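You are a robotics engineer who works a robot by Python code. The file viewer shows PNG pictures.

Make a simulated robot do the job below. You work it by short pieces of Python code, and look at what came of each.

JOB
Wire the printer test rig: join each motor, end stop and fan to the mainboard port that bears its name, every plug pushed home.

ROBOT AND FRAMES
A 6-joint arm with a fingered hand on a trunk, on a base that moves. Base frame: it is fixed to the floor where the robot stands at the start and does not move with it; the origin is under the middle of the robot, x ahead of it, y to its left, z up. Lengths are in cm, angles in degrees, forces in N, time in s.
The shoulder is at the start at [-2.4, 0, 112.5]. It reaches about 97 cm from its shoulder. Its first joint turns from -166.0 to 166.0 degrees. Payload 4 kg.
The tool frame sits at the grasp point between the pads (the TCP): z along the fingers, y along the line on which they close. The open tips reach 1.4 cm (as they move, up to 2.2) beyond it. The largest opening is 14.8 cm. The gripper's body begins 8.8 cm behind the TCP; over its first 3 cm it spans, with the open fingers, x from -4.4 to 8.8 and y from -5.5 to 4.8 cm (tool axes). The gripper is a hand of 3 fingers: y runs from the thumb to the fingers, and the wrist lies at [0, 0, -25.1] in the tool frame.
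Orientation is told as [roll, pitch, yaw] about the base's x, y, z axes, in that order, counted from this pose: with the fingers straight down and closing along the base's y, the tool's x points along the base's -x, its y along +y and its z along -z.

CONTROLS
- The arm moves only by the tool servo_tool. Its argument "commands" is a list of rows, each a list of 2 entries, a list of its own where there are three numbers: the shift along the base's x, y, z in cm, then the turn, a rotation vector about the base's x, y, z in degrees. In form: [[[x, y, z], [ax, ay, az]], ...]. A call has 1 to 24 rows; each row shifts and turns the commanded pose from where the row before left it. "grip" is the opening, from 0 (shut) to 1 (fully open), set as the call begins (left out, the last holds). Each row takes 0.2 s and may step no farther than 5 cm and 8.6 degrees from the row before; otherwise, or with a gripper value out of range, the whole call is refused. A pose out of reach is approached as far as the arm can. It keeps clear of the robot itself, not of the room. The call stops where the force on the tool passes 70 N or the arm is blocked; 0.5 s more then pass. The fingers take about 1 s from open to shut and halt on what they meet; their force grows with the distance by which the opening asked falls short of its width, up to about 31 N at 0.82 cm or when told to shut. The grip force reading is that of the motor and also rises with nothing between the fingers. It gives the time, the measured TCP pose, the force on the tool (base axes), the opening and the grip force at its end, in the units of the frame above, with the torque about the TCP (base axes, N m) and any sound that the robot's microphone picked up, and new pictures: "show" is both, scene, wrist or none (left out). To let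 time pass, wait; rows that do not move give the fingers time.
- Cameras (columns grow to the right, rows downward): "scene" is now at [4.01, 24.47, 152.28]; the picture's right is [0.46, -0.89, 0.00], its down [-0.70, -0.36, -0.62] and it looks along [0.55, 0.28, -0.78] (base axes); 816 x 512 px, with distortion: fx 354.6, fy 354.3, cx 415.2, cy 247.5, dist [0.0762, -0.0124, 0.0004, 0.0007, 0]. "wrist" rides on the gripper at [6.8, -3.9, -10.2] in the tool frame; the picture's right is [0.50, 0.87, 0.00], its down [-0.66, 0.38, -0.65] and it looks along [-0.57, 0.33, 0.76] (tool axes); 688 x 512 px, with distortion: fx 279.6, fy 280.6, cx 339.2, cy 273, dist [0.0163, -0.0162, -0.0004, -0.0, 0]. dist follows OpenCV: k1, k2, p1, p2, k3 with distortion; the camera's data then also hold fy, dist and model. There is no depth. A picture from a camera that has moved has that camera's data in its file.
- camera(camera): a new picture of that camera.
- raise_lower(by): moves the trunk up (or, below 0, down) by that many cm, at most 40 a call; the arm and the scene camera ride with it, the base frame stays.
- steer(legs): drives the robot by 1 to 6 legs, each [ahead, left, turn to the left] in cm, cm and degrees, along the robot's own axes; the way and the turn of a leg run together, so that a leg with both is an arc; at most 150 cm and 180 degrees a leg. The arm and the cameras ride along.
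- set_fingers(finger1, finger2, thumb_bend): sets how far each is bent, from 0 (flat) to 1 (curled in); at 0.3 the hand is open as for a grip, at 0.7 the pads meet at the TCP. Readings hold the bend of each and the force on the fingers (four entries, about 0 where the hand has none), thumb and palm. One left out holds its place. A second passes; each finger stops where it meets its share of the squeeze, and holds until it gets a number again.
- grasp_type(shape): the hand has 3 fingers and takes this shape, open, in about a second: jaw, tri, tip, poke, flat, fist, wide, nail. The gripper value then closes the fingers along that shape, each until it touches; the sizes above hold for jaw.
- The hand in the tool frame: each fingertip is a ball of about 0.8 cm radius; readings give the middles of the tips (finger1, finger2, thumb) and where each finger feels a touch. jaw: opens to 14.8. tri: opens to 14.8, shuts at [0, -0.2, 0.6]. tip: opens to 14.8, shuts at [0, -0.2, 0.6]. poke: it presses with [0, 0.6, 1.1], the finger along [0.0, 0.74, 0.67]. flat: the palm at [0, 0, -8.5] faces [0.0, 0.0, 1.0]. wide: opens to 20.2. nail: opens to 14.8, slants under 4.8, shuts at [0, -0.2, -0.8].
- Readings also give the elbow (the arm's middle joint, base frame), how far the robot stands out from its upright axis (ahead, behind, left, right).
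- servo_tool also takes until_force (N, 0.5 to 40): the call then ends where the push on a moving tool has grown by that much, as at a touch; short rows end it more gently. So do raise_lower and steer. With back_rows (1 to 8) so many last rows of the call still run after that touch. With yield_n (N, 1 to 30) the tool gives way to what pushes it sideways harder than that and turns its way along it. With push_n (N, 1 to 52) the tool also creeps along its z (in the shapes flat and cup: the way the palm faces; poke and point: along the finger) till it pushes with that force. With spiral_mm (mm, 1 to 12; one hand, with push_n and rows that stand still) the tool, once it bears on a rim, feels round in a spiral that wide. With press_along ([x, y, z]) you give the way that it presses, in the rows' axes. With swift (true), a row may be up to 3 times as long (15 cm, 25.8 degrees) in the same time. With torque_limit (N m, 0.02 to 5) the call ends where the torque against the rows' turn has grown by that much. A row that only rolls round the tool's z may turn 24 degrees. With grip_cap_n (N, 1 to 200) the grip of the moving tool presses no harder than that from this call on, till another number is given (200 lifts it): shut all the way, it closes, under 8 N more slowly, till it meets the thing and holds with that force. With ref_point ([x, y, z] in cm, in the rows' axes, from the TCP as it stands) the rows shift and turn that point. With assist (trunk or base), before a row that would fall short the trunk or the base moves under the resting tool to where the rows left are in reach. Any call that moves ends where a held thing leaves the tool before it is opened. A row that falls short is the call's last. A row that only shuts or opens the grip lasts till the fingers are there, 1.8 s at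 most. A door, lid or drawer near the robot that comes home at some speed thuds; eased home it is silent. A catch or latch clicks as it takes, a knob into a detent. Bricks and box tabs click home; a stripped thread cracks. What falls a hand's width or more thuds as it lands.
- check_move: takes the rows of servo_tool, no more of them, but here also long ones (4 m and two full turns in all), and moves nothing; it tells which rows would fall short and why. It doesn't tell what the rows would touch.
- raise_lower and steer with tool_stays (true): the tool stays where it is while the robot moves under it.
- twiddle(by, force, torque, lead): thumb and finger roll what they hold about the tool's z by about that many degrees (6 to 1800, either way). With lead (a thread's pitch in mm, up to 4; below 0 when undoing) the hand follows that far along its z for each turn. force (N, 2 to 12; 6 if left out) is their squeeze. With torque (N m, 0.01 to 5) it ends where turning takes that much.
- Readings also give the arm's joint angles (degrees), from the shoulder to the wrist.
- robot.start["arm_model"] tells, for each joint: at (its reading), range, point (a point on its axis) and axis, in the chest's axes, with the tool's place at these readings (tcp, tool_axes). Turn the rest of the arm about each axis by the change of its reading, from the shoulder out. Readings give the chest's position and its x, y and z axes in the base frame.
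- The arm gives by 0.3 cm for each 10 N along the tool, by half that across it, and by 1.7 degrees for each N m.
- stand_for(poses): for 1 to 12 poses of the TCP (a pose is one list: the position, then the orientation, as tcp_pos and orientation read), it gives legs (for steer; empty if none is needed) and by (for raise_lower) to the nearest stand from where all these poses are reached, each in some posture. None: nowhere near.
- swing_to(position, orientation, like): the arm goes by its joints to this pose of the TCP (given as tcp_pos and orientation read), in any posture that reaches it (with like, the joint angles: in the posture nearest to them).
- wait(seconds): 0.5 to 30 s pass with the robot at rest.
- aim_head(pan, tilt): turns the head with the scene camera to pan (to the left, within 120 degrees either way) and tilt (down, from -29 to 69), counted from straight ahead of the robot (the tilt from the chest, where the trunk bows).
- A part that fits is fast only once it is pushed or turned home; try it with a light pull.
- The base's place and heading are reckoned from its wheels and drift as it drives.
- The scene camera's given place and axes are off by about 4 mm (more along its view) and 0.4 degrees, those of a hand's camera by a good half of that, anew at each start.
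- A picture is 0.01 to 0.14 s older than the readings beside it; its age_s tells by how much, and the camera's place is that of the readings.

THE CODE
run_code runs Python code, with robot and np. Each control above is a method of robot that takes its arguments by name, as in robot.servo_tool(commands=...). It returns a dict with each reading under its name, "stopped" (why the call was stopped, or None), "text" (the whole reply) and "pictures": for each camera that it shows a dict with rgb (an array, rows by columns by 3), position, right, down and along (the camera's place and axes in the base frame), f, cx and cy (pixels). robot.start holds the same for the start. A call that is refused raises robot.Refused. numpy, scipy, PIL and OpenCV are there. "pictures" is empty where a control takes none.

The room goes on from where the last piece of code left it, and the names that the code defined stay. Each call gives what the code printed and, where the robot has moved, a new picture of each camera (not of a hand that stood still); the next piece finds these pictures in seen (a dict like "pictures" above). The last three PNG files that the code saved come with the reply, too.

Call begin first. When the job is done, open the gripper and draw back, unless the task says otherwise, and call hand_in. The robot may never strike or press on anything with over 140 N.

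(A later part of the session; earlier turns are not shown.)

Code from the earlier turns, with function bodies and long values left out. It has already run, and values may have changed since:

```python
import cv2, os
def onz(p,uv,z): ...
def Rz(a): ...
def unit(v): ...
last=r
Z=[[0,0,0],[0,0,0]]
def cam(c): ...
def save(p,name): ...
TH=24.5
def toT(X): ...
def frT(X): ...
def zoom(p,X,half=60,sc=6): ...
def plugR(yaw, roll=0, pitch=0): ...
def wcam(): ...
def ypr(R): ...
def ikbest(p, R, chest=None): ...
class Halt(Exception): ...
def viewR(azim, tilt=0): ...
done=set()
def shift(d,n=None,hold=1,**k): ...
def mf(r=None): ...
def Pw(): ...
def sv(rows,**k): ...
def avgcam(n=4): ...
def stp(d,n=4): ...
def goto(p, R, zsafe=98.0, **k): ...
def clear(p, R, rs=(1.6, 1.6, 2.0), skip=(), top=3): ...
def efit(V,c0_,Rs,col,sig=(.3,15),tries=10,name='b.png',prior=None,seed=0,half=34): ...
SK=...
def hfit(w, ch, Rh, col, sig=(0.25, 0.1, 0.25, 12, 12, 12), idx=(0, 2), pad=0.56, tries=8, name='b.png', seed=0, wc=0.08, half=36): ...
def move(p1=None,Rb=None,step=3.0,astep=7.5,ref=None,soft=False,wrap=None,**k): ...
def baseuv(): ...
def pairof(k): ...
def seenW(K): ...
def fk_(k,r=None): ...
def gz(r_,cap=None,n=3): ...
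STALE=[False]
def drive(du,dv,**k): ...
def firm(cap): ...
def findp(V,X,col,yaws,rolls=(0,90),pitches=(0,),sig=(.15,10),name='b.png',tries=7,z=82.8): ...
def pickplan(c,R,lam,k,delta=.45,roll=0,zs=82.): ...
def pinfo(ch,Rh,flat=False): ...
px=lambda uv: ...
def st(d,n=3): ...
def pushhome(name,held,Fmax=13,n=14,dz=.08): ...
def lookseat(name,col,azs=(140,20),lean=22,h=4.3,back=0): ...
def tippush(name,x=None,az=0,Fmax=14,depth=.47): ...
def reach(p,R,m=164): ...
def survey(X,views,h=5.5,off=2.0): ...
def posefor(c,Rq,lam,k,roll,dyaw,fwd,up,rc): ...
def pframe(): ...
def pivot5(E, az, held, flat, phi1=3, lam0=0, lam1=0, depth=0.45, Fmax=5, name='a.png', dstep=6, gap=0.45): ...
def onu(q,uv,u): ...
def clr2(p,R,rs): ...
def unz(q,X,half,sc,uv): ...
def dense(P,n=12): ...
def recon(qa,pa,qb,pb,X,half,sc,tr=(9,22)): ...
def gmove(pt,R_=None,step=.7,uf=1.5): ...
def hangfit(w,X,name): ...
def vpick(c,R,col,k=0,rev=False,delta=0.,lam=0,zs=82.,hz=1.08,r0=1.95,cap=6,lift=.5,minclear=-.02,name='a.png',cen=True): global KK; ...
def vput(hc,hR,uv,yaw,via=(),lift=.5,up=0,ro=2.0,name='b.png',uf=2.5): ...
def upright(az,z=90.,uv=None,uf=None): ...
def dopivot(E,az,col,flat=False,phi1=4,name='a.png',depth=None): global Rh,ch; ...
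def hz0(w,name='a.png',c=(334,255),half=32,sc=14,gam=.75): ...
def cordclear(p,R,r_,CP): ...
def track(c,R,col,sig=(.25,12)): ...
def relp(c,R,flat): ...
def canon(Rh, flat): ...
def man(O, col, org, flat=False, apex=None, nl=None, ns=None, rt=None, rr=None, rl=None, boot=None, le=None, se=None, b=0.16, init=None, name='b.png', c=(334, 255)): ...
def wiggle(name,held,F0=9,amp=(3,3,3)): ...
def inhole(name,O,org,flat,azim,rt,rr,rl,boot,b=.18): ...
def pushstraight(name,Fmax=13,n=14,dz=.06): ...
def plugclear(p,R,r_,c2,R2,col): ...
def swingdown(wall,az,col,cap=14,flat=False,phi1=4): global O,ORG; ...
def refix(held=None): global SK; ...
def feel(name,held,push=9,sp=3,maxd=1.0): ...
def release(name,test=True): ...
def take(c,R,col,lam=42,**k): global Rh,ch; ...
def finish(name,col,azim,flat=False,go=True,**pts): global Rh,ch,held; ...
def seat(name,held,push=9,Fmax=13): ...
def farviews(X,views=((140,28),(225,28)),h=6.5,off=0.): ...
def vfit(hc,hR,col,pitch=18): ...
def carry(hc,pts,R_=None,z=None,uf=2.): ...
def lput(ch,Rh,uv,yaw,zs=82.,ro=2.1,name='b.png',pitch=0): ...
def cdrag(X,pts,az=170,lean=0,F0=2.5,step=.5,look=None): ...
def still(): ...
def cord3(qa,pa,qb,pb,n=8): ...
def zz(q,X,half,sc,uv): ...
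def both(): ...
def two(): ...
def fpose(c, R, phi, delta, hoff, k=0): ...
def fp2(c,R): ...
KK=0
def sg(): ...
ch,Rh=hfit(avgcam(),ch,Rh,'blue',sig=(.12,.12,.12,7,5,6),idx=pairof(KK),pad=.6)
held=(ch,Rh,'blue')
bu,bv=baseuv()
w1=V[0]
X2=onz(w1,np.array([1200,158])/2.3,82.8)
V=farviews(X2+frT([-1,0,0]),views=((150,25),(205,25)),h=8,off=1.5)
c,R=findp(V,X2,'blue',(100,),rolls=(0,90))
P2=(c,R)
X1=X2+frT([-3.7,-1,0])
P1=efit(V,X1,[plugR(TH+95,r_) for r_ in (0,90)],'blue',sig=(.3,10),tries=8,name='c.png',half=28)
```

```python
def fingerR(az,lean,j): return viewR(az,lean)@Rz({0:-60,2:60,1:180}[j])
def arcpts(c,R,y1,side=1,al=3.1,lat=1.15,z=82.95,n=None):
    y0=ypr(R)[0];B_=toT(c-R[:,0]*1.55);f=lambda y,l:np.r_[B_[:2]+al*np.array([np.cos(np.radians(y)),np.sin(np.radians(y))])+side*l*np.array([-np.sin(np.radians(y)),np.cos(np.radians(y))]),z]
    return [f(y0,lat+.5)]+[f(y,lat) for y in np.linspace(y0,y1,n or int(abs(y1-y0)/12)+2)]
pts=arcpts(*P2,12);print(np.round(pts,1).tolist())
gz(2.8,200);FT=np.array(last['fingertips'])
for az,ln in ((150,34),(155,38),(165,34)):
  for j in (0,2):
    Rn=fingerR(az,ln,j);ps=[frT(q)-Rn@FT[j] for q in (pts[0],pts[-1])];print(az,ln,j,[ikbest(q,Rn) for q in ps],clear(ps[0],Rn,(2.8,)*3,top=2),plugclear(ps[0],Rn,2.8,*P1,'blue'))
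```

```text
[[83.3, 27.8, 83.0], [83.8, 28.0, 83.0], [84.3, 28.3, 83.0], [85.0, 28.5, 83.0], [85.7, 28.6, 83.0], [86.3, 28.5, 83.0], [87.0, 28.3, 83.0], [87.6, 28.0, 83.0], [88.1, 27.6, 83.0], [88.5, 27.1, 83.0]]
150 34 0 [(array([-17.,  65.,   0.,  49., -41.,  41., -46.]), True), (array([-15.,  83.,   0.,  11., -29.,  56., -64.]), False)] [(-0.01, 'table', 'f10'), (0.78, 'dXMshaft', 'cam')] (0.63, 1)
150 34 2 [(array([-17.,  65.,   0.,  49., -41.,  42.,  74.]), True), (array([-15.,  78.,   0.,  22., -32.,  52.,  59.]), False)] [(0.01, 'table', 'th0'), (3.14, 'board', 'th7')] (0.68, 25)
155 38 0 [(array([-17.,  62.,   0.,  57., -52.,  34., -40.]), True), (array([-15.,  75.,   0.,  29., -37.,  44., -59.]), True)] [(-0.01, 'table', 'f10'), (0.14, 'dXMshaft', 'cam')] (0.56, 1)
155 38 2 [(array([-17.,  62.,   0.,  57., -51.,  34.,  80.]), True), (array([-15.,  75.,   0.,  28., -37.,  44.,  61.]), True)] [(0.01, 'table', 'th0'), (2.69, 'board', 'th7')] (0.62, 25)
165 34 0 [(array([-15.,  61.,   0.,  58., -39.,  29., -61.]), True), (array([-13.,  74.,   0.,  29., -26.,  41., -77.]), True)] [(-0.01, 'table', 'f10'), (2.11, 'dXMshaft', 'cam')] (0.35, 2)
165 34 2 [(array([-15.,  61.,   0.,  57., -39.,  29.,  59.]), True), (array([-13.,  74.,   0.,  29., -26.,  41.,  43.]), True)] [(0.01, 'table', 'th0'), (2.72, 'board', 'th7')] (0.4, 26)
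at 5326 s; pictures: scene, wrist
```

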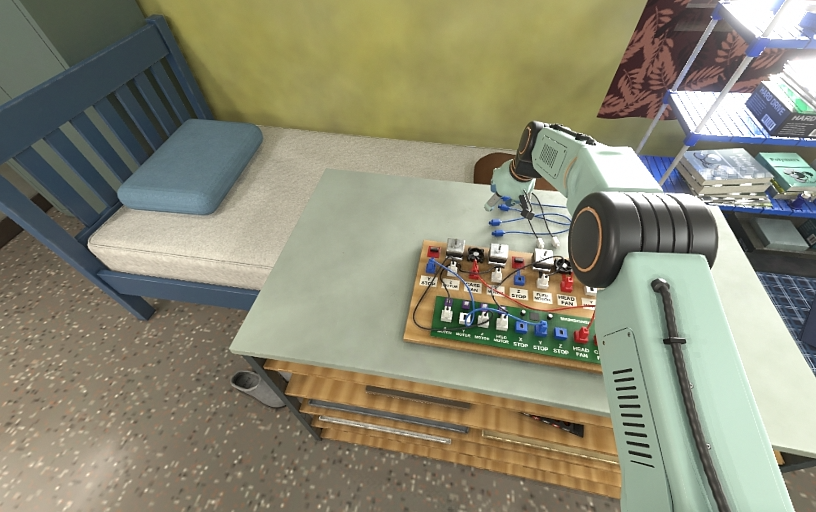

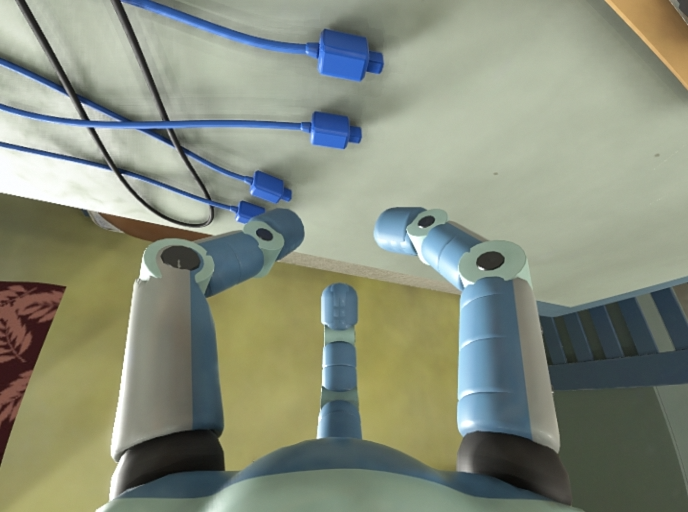

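```python
def pushpath(pts,Rn,j,step=.25):
    K=np.array(last['fingertips'])[j];P=frT(pts[0]);goto(P+[0,0,4.5]-Rn@K,Rn);move(P+[0,0,2]-Rn@K,Rn,step=.8);shift(P+[0,0,.5]-seenW(K),n=3,hold=2);r=shift(P-seenW(K),n=2,hold=2,until_force=2.);g=[wcam()];out=[mf().round(1).tolist()]
    for i,q in enumerate(pts[1:]):
        d=frT(q)-seenW(K)
        if mf()[2]>1: d[2]=max(d[2],0)+.05
        r=shift(d,n=max(1,int(np.ceil(np.linalg.norm(d)/step))),hold=2);out.append(mf().round(1).tolist())
        if r['stopped'] or np.linalg.norm(mf())>5: print('stop',r['stopped']);break
        if i==len(pts)//2-1: g.append(wcam())
    g.append(wcam());print(out);b=unit(frT(np.r_[(pts[-2]-pts[-1])[:2],0]));shift(b*.4+[0,0,.3],n=2);shift([0,0,3],n=4,hold=2);g.append(wcam());return g
g=pushpath(pts,fingerR(160,36,2),2);X2=frT([87,26,82.8]);save(np.hstack([zoom(q,X2,70,3)[0] for q in g]),'a.png')
V=farviews(X2,views=((150,28),(210,28)),h=6.5,off=1.)
c,R=findp(V,X2,'blue',(10,35),rolls=(0,90));print(toT(c).round(2),ypr(R).round())
p_,R_=pickplan(c,R,42,0);print(ikbest(p_,R_),clear(p_,R_,(2.15,)*3),plugclear(p_,R_,2.15,*P1,'blue'))
```

```text
[[0.0, -0.1, 0.4], [-0.1, -0.2, 0.1], [0.4, 0.5, 0.0], [-0.0, -0.1, 0.1], [0.1, -0.1, 0.6], [-0.2, 0.0, 0.3], [-0.2, 0.2, 0.3], [-0.1, -0.2, -0.2], [0.1, -0.0, -0.0], [0.0, 0.4, 0.1]]
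efit [(-70, [89.47, 25.56, 82.85], [-7.0, 21.0, 83.0]), (-65, [89.52, 25.57, 82.8], [-3.0, 21.0, 87.0]), (-61, [89.5, 25.66, 82.81], [4.0, 21.0, 91.0])]
[89.47 25.56 82.85] [-7. 21. 83.]
(array([-12.,  64.,   0.,  56., -50.,  18., 121.]), True) [(-0.11, 'table', 'f20'), (4.52, 'dXMmotor', 'body'), (4.8, 'dXMshaft', 'body')] (2.99, 19)
at 5349 s; pictures: scene, wrist, a.png, b.png
```

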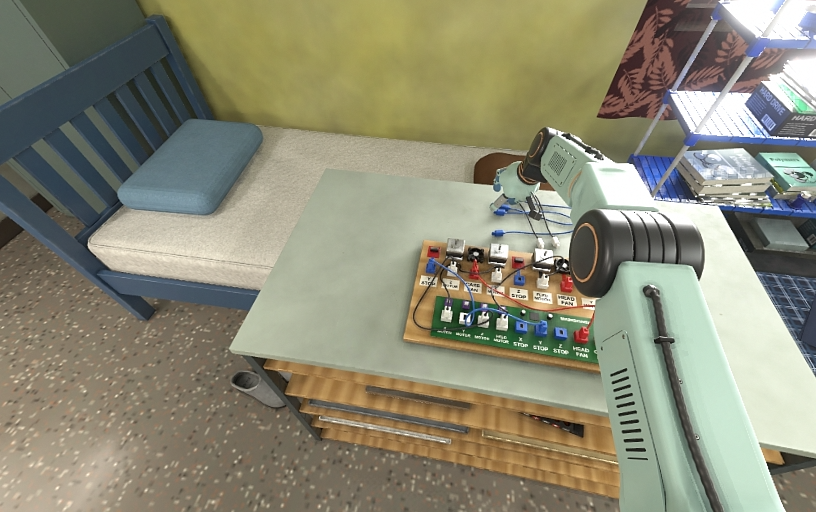

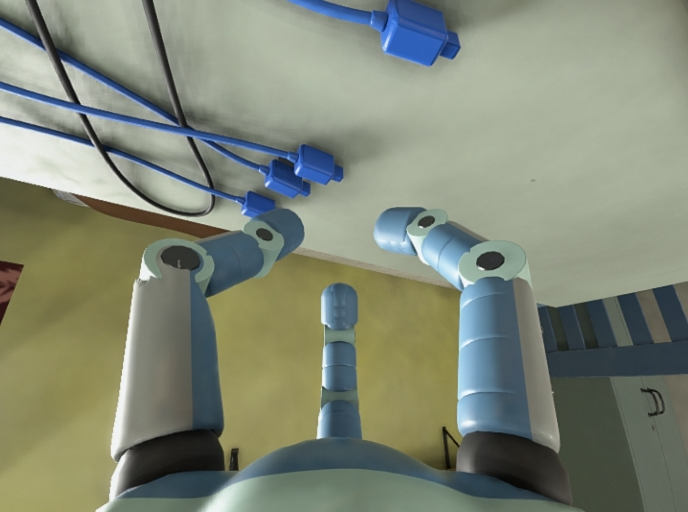

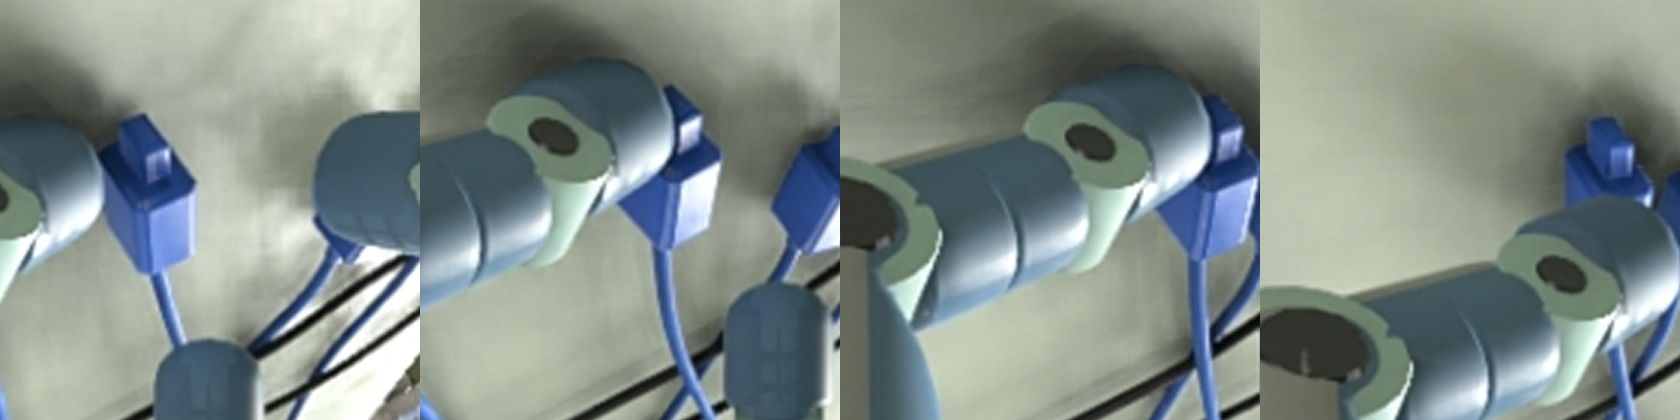

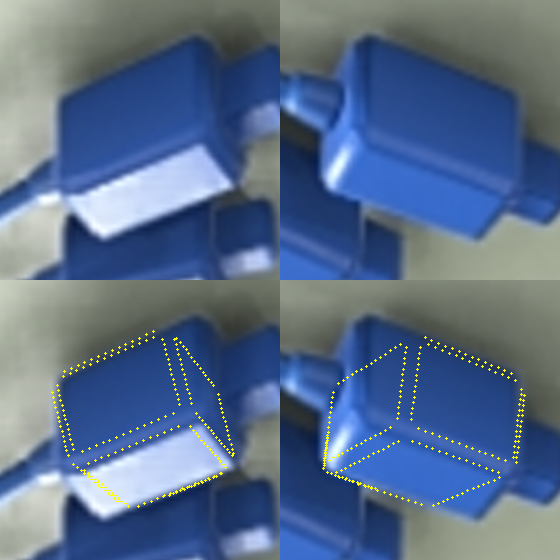

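```python
c,R=efit(V,frT([89.4,26.2,82.8]),[plugR(TH+y) for y in (80,95)],'blue',sig=(.3,10),tries=8,name='b.png',half=28);print(toT(c).round(2),ypr(R).round());P2=(c,R)
print([toT(onz(V[1],q,z)).round(1).tolist() for q,z in (([290,155],82.8),([260,147],82.8),([230,140],82.8),([190,132],82.8),([80,107],82.8),([288,178],82.8),([258,204],82.8))])
```

```text
efit [(-121, [89.51, 25.58, 82.76], [89.0, 2.0, -1.0]), (-120, [89.51, 25.58, 82.77], [90.0, 1.0, -1.0]), (-109, [89.53, 25.59, 82.73], [92.0, 0.0, 8.0])]
[89.51 25.58 82.76] [89.  2. -1.]
[[89.4, 24.0, 82.8], [89.7, 22.4, 82.8], [90.1, 20.8, 82.8], [90.6, 18.9, 82.8], [91.6, 14.2, 82.8], [91.4, 24.6, 82.8], [95.2, 23.7, 82.8]]
at 5349 s; pictures: b.png
```

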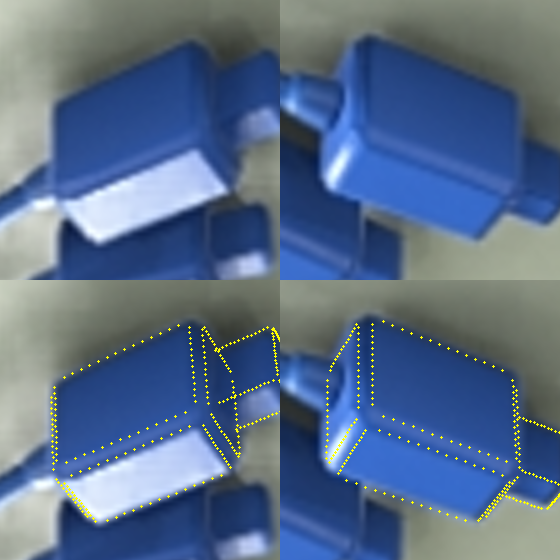

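```python
def tdrag(pts,Rn,j,F0=2.,z0=83.7):
    K=np.array(last['fingertips'])[j];P=frT(np.r_[pts[0],z0]);goto(P+[0,0,4]-Rn@K,Rn);move(P+[0,0,1.5]-Rn@K,Rn,step=.8);shift(P+[0,0,.2]-seenW(K),n=3,hold=2);shift(P-seenW(K),n=1,hold=2);g=[wcam()]
    for i in range(14):
        F=stp([0,0,-.07],2)
        if F[2]>F0: break
    print('pressed',toT(seenW(K)).round(2),F.round(1));g.append(wcam());out=[]
    for q in pts[1:]:
        for k_ in range(40):
            d=np.array(q)-toT(seenW(K))[:2];L=np.linalg.norm(d)
            if L<.3: break
            d=d/L*min(L,1.2);dz=np.clip((mf()[2]-F0)/35,-.06,.12);r=sv([[frT([d[0]/4,d[1]/4,dz/4]).tolist(),[0,0,0]]]*4+[Z]*2);out.append(mf().round(1).tolist())
            if r['stopped'] or np.linalg.norm(mf())>10: raise Halt('drag %s %s'%(r['stopped'],mf()))
        g.append(wcam())
    print(out);shift([0,0,1.],n=3);shift([0,0,2.5],n=3,hold=2);g.append(wcam());return g
Rn=fingerR(170,38,2);print(ikbest(frT([89.8,22.1,83.3])-Rn@FT[2],Rn))
g=tdrag([(89.8,22.1),(87.5,22.3),(85.0,22.8)],Rn,2);X2=frT([87.5,24,82.8]);save(np.hstack([zoom(q,X2,80,2)[0] for q in g]),'a.png')
V=farviews(X2,views=((150,28),(210,28)),h=6.5,off=1.)
```

```text
(array([ -8.,  69.,   0.,  41., -26.,  29.,  37.]), True)
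pressed [89.92 22.18 82.88] [0.2 0.2 2.4]
[[1.9, -0.0, 3.3], [1.4, -0.6, 3.0], [1.5, 0.1, 3.5], [1.6, -1.1, 3.2]]
at 5375 s; pictures: scene, wrist, a.png
```

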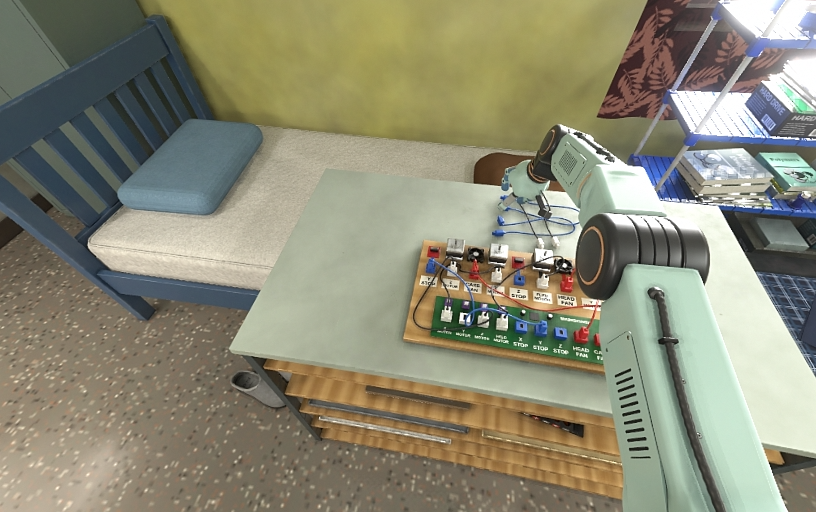

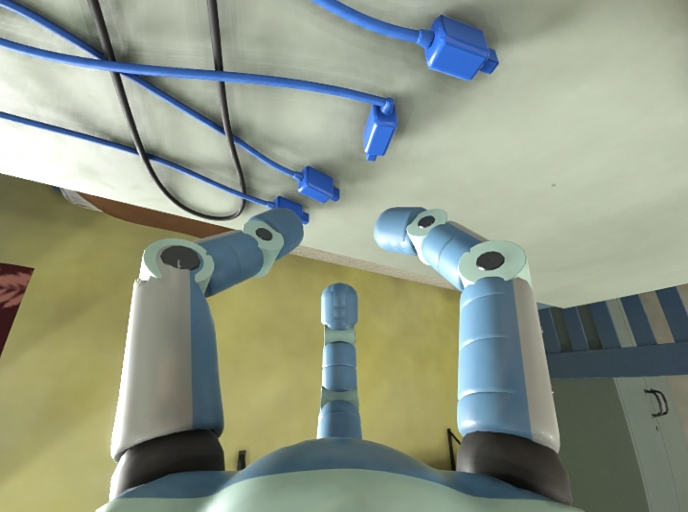

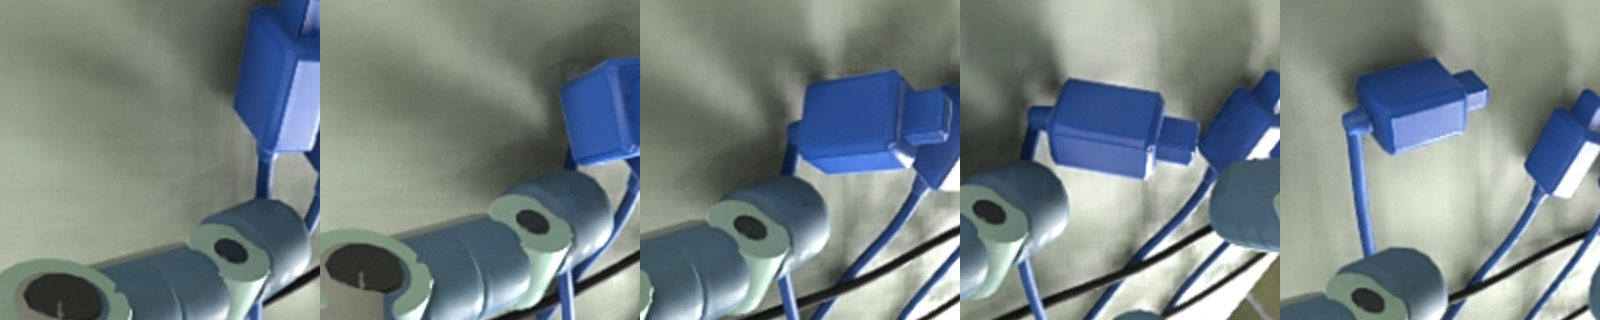

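```python
c,R=efit(V,onz(V[1],[381,128],82.8),[plugR(TH+y) for y in (5,25)],'blue',sig=(.3,10),tries=8,name='b.png',half=28);print(toT(c).round(2),ypr(R).round());P2=(c,R)
P1=efit(V,P1[0],[P1[1]],'blue',sig=(.2,8),tries=6,name='c.png',half=28);print(toT(P1[0]).round(2),ypr(P1[1]).round())
for lam in (42,36):
    p_,R_=pickplan(c,R,lam,0);print(ikbest(p_,R_),clear(p_,R_,(2.15,)*3),[plugclear(p_+[0,0,.15],R_,r_,*P1,'blue') for r_ in (2.15,1.3)])
```

```text
efit [(-137, [86.08, 25.44, 82.74], [21.0, 1.0, -0.0]), (-137, [86.08, 25.44, 82.74], [21.0, 1.0, -0.0]), (-136, [86.08, 25.44, 82.75], [21.0, 1.0, 0.0])]
[86.08 25.44 82.74] [21.  1. -0.]
efit [(-128, [81.51, 25.71, 82.62], [105.0, -0.0, -0.0]), (-127, [81.51, 25.71, 82.62], [105.0, -0.0, -1.0]), (-127, [81.51, 25.71, 82.63], [105.0, -0.0, -1.0])]
[81.51 25.71 82.62] [105.  -0.  -0.]
(array([ -5.,  59.,   0.,  69.,  68.,  11., -20.]), True) [(-0.11, 'table', 'f20'), (2.58, 'dXMmotor', 'body'), (3.24, 'dXMshaft', 'body')] [(0.26, 29), (0.25, 29)]
(array([-5., 60.,  0., 63., 30., 17., 18.]), True) [(-0.08, 'table', 'f20'), (3.72, 'dXMmotor', 'body'), (4.06, 'board', 'th7')] [(0.47, 27), (0.53, 29)]
at 5375 s; pictures: b.png, c.png
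```

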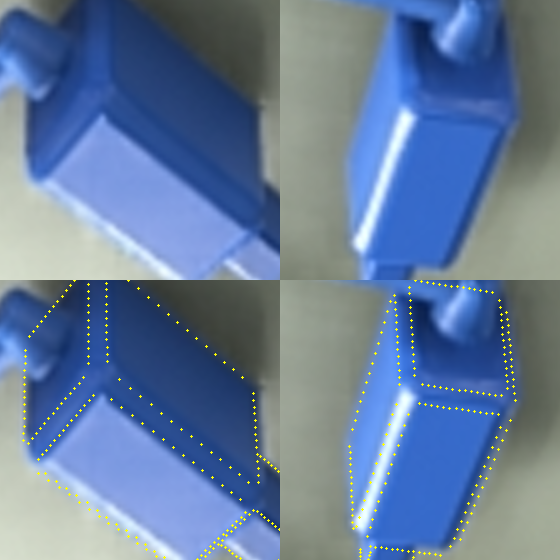

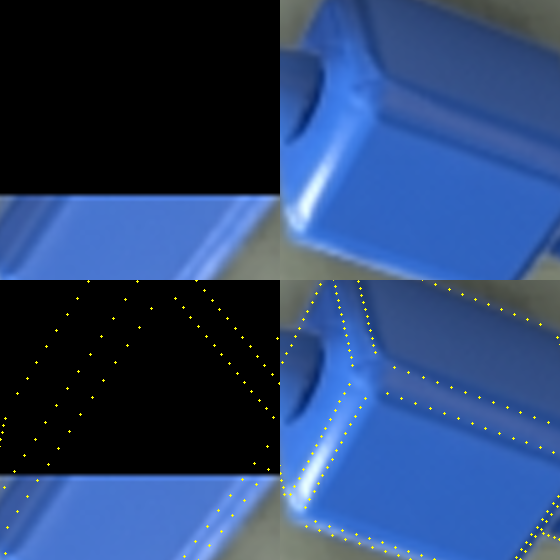

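```python
R=plugR(TH+21);take(c,R,'blue',lam=36,hz=1.0)
```

```text
clear [(0.23, 'table', 'f20'), (3.92, 'dXMmotor', 'body'), (4.13, 'board', 'th7')]
recen [ 0.16 -0.05] 1.1 -45.5
height 1.05 tips [[1.43, -0.09, 0.48], [-0.78, 1.25, 0.5], [-0.73, -1.36, 0.56]] touch [None, [-0.78, 0.65, 0.5], [-1.02, -0.98, 1.28]] ff [0.1, 0.6, 1.9] gf 0.8 F [0.1 0.5 1.9]
tips [[1.27, 0.03, 0.46], [-0.49, 1.31, 0.48], [-0.66, -1.21, 0.49]] touch [[0.7, 0.09, 0.92], [-0.57, 0.69, 0.49], [-0.65, -0.53, 0.54]] ff [2.9, 3.5, 3.4] gf 5.1 F [0.5 0.  1.5]
tips [[1.0, -0.05, 0.47], [-0.49, 1.31, 0.48], [-0.66, -1.21, 0.49]] touch [[0.65, 0.1, 0.98], [-0.67, 0.6, 0.5], [-0.65, -0.5, 0.46]] ff [1.4, 3.6, 3.6] gf 5.1 F [-0.1 -0.  -0.2]
-18.9 {'c': [-0.5, 0.03, 1.06], 'phi': 51.8, 'yaw': -3.5, 'roll': 2.2}
-17.8 {'c': [-0.44, 0.05, 0.98], 'phi': 49.0, 'yaw': -5.8, 'roll': -4.6}
-17.7 {'c': [-0.42, 0.02, 1.0], 'phi': 47.9, 'yaw': -3.2, 'roll': -0.3}
pinch in plug [[-0.43, -1.24, 0.51], [-0.41, 1.28, 0.3]]
[ 0.42  0.4  51.9 ]
at 5396 s; pictures: scene, wrist, a.png, b.png
```

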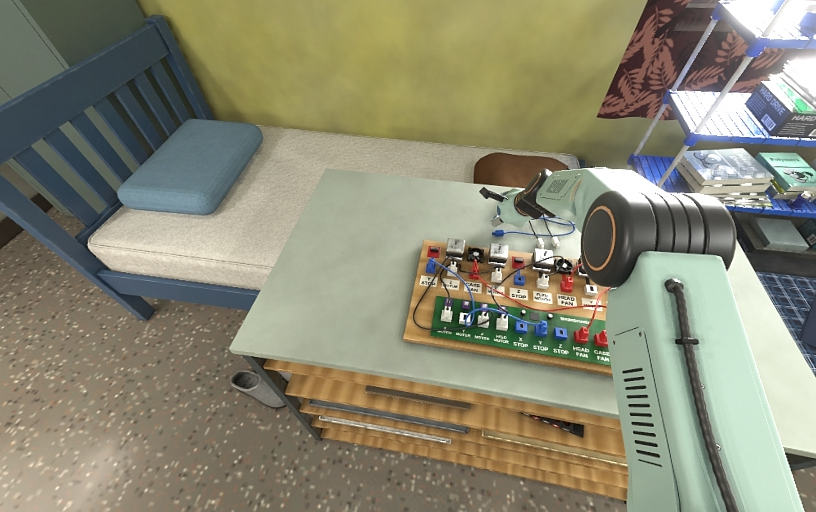

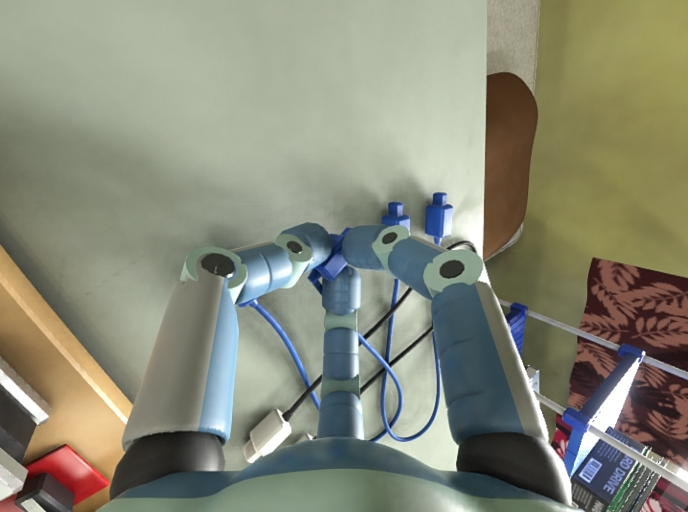

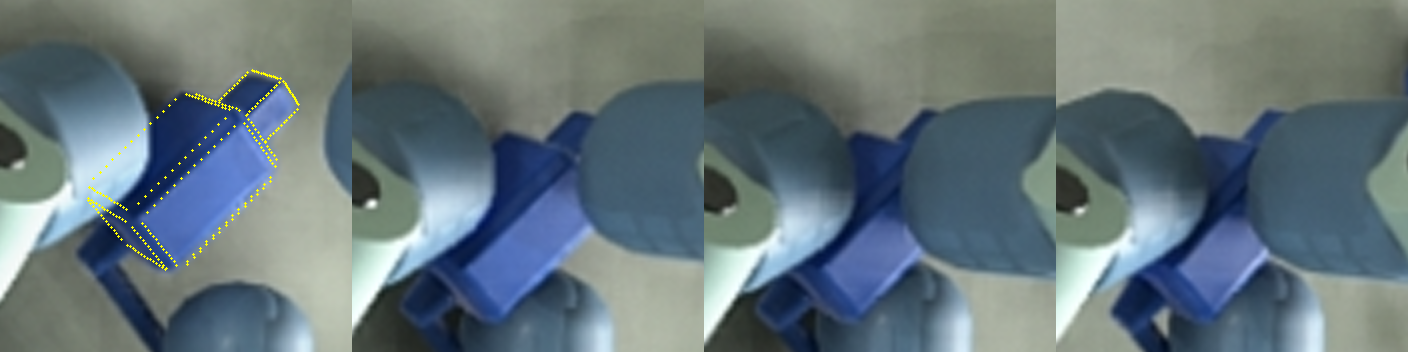

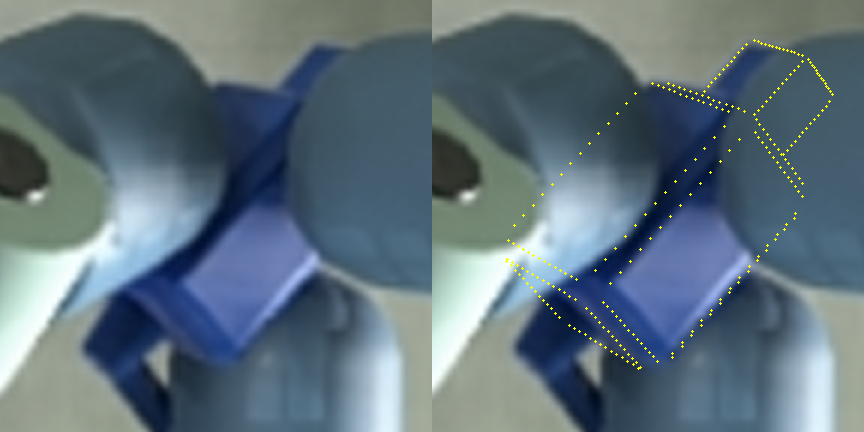

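```python
held=(ch,Rh,'blue');robot.aim_head(pan=-5,tilt=48);g=[]
def sg(): g.append(wcam()['rgb'])
carry(ch,[(86,21)],z=90);carry(ch,[(86,10)],z=98);carry(ch,[(85,-3)],z=98);still();sg()
upright(215,94,(75,-7),uf=2.);still();sg()
upright(270,93,(69,-7),uf=2.);still();sg();fk_(0)
save(np.hstack(g[:2]),'a.png')
```

```text
[84.8 -3.  99. ] [-0.   0.3  0. ] [1.4, 3.6, 0.1, 0.1, 3.6, 0.1] [20. 51.  0. 54. 37. 44. -2.]
[75.5 -6.5 94.4] [0.2 0.  0. ] [1.5, 3.6, 0.0, 0.0, 3.7, 0.0] [17. 63.  0. 30.  2. 80. 12.]
[69.2 -6.6 93.7] [ 0.1  0.1 -0.2] [1.4, 3.5, 0.0, 0.1, 3.6, 0.0] [ 19.  47.   0.  63.   3.  64. -45.]
tips [[1.0, -0.05, 0.47], [-0.49, 1.31, 0.48], [-0.69, -1.23, 0.51]] touch [[0.68, 0.15, 1.16], [-0.58, 0.58, 0.49], [-0.72, -0.51, 0.5]] ff [1.4, 3.5, 3.6] gf 5.2 F [ 0.1  0.1 -0.2]
at 5422 s; pictures: scene, wrist, a.png
```

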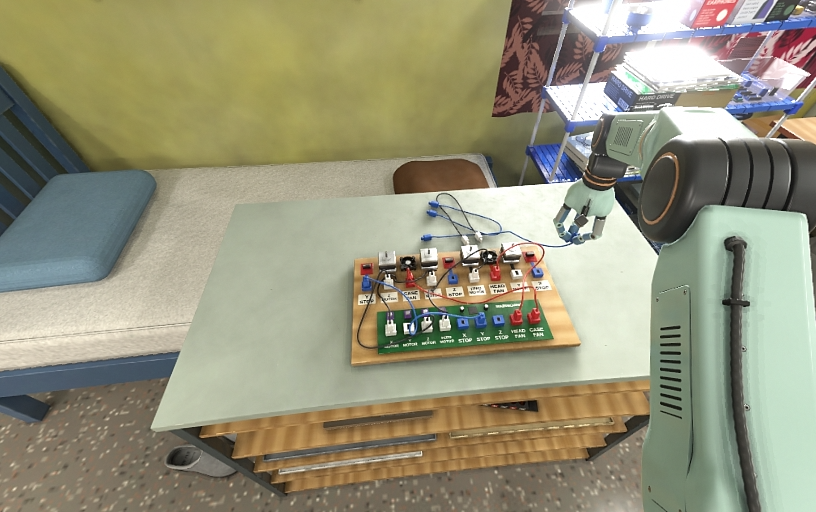

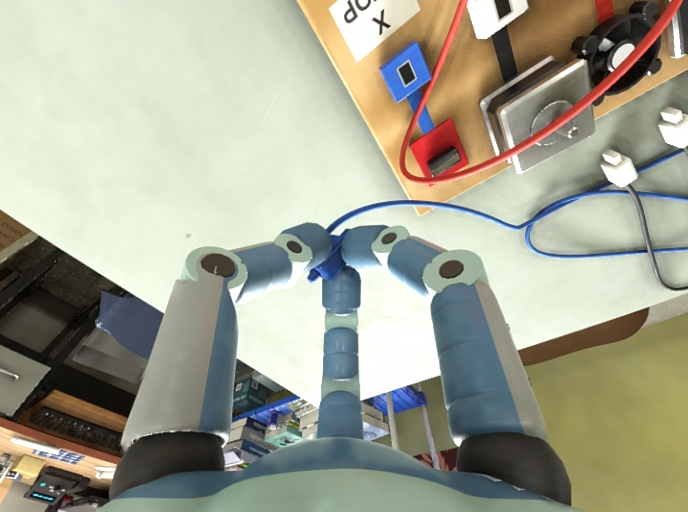

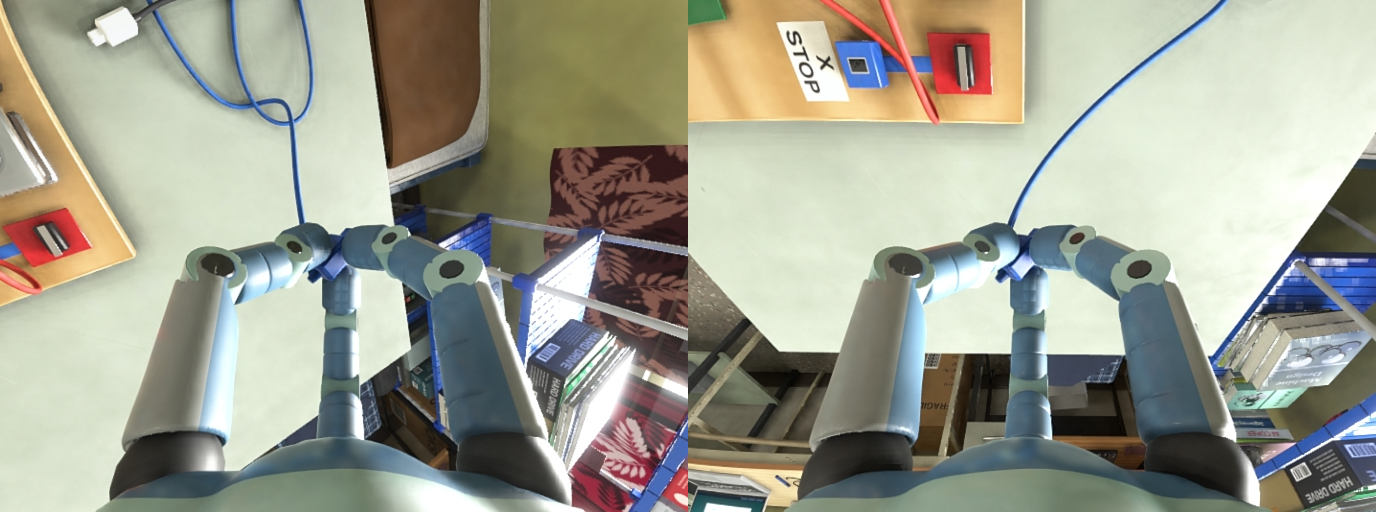

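```python
upright(270,94,(64,-5),uf=2.);still();wa=refix(held);wa=avgcam(2);print(STALE,SK['dXS'].round(2),SK['dYM'].round(2))
upright(215,96,(62,-4),uf=2.);still();wb=avgcam(2)
save(cv2.resize(wa['rgb'][:330],None,fx=2,fy=2,interpolation=cv2.INTER_CUBIC),'a.png');save(cv2.resize(wb['rgb'][:330],None,fx=2,fy=2,interpolation=cv2.INTER_CUBIC),'b.png')
```

```text
[63.7 -4.4 94.4] [ 0.2  0.2 -0.6] [1.5, 3.5, 0.0, 0.0, 3.7, 0.0] [ 18.  38.   0.  80.   2.  56. -45.]
[False] [65.62  0.28 85.02] [65.59  5.48 85.02]
[62.6 -3.7 96.6] [ 0.5 -0.1 -0.1] [1.5, 3.6, 0.1, 0.1, 3.6, 0.1] [18. 34.  0. 84.  3. 56.  9.]
at 5428 s; pictures: scene, wrist, a.png, b.png
```

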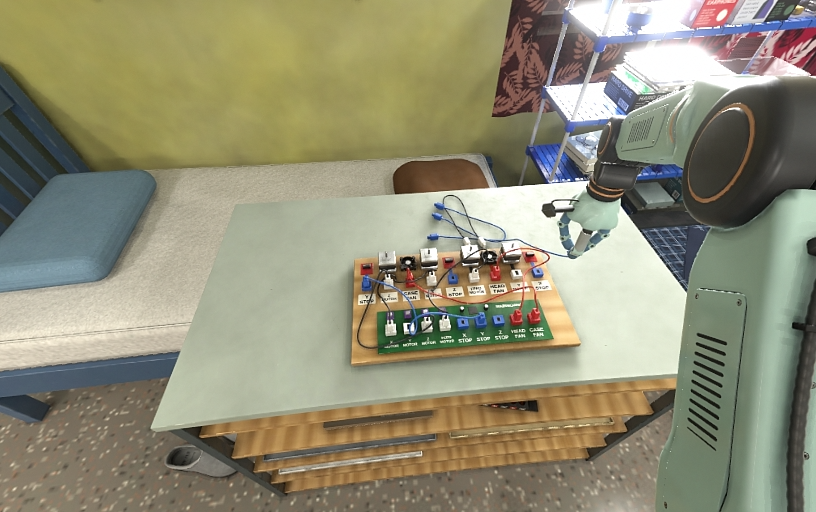

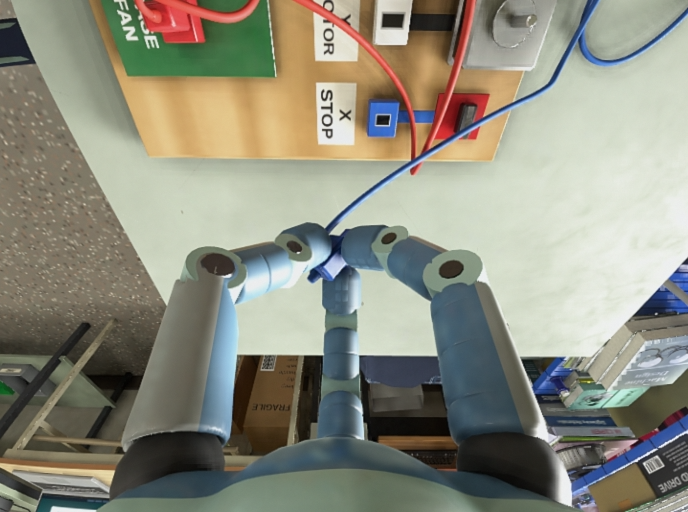

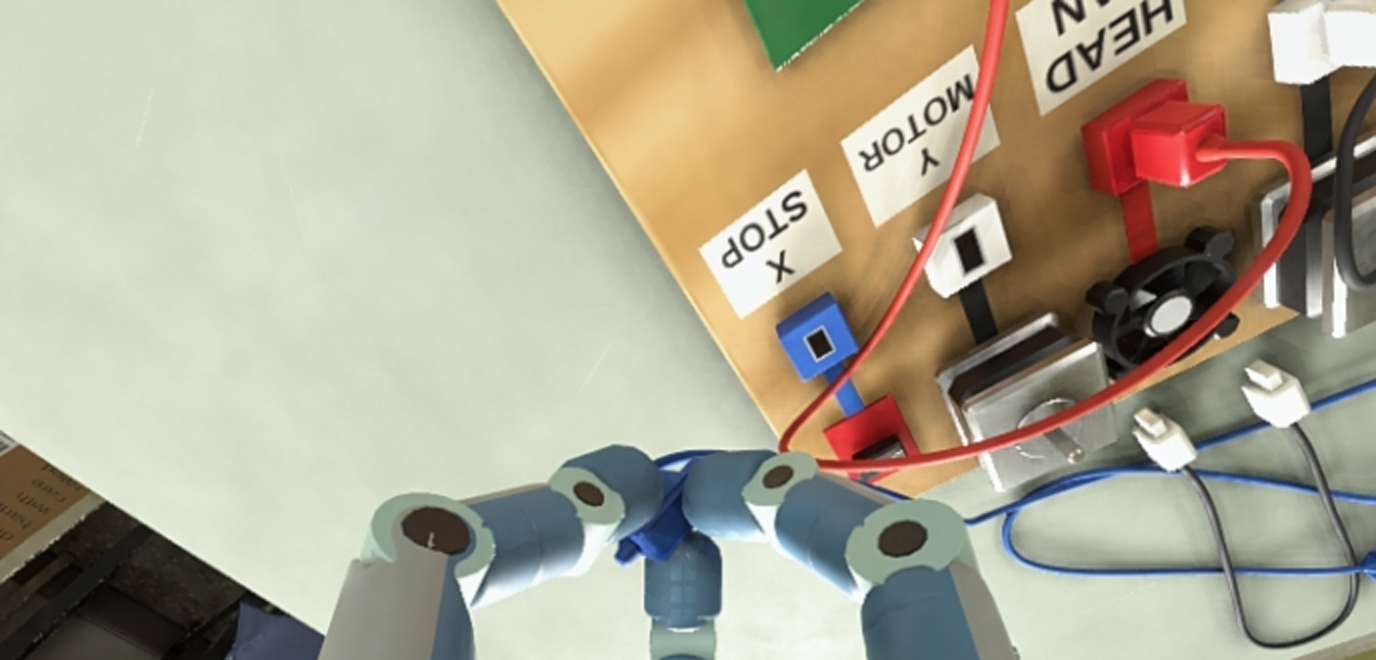

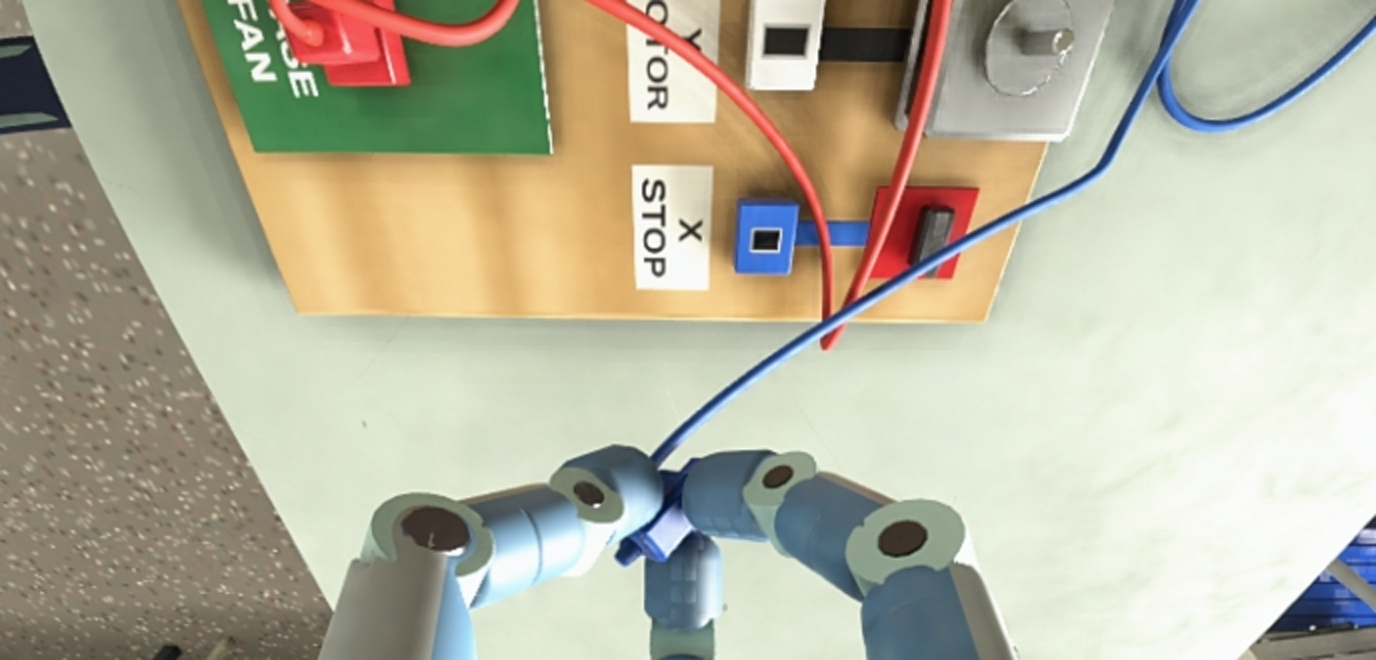

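```python
pa=np.array([(1000,20),(985,100),(955,190),(915,275),(870,345),(825,398),(790,432),(785,452),(820,467),(900,464),(1000,441),(1100,398),(1180,345)])/2
pb=np.array([(600,0),(660,33),(720,78),(770,130),(805,185),(823,240),(828,300),(826,345),(845,315),(875,255),(905,170),(930,70),(940,0)])/2
RC=cord3(wa,pa,wb,pb);print((RC-np.r_[SK['dXS'],0])[::5].round(1))
s=cam('scene');save(zoom(s,frT([82,12,83]),70,7)[0],'a.png')
```

```text
[[-5.3  6.   3.1  0.9]
 [-5.   5.7  3.7  0.1]
 [-4.1  5.4  3.3  0. ]
 [-3.   4.8  2.6  0. ]
 [-1.7  4.1  1.6  0. ]
 [-0.5  3.2  0.8  0.1]
 [ 0.8  2.  -0.1  0.1]
 [ 1.7  0.7 -0.6  0. ]
 [ 2.4 -0.7 -0.7  0.1]
 [ 2.6 -1.8 -0.5  0.1]
 [ 2.7 -2.6  0.1  0. ]
 [ 2.4 -2.8  1.3  0.1]
 [ 2.  -2.1  3.2  0. ]
 [ 2.2 -1.4  4.   0. ]
 [ 2.1 -0.   5.3  0.1]
 [ 2.3  1.5  5.8  0.1]
 [ 2.2  3.   6.5  0.1]
 [ 2.1  4.4  6.8  0. ]
 [ 1.9  5.5  7.   0.2]
 [ 1.2  5.8  8.1  1. ]]
at 5428 s; pictures: a.png
```

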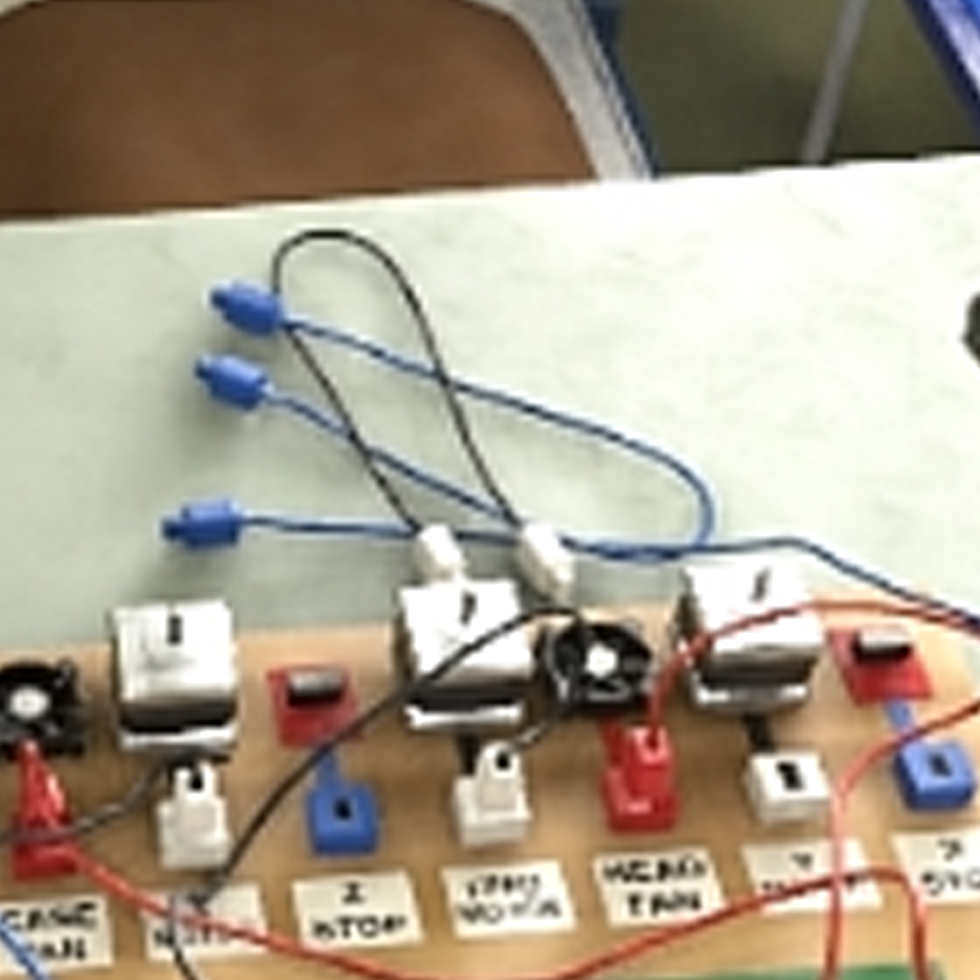

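```python
g=[]
upright(270,95,(65.5,-4.5),uf=2.);upright(340,94,(65.5,-5.5),uf=2.);still();two()
upright(340,90,(65,-5.5),uf=2.);upright(270,89.5,(65.3,-4.5),uf=2.);still();two();fk_(0)
ch,Rh=hfit(avgcam(),ch,Rh,'blue',sig=(.12,.12,.12,7,5,6),idx=pairof(KK),pad=.6);print(np.round(pinfo(ch,Rh),2));held=(ch,Rh,'blue');save(np.hstack(g),'a.png')
```

```text
[64.8 -5.3 94.4] [0.2 0.1 0.1] [1.4, 3.5, 0.1, 0.0, 3.6, 0.0] [  19.   39.    0.   78.    2.   56. -115.]
[65.5 -3.9 90.2] [-0.4  0.2 -0.2] [1.5, 3.5, 0.1, 0.0, 3.6, 0.0] [ 18.  43.   0.  78.   3.  52. -45.]
tips [[1.0, -0.05, 0.47], [-0.49, 1.31, 0.48], [-0.69, -1.23, 0.51]] touch [[0.64, 0.14, 1.04], [-0.53, 0.68, 0.52], [-0.66, -0.61, 0.52]] ff [1.5, 3.5, 3.6] gf 4.9 F [-0.4  0.2 -0.2]
-17.1 {'c': [-0.49, 0.03, 1.03], 'phi': 46.7, 'yaw': -2.5, 'roll': -4.5}
-15.9 {'c': [-0.54, 0.03, 1.13], 'phi': 47.9, 'yaw': -0.2, 'roll': -2.7}
-15.8 {'c': [-0.54, 0.04, 1.05], 'phi': 49.5, 'yaw': -2.8, 'roll': -4.6}
pinch in plug [[-0.44, -1.29, 0.3], [-0.45, 1.26, 0.34]]
[ 0.44  0.32 46.74]
at 5440 s; pictures: scene, wrist, b.png, a.png
```

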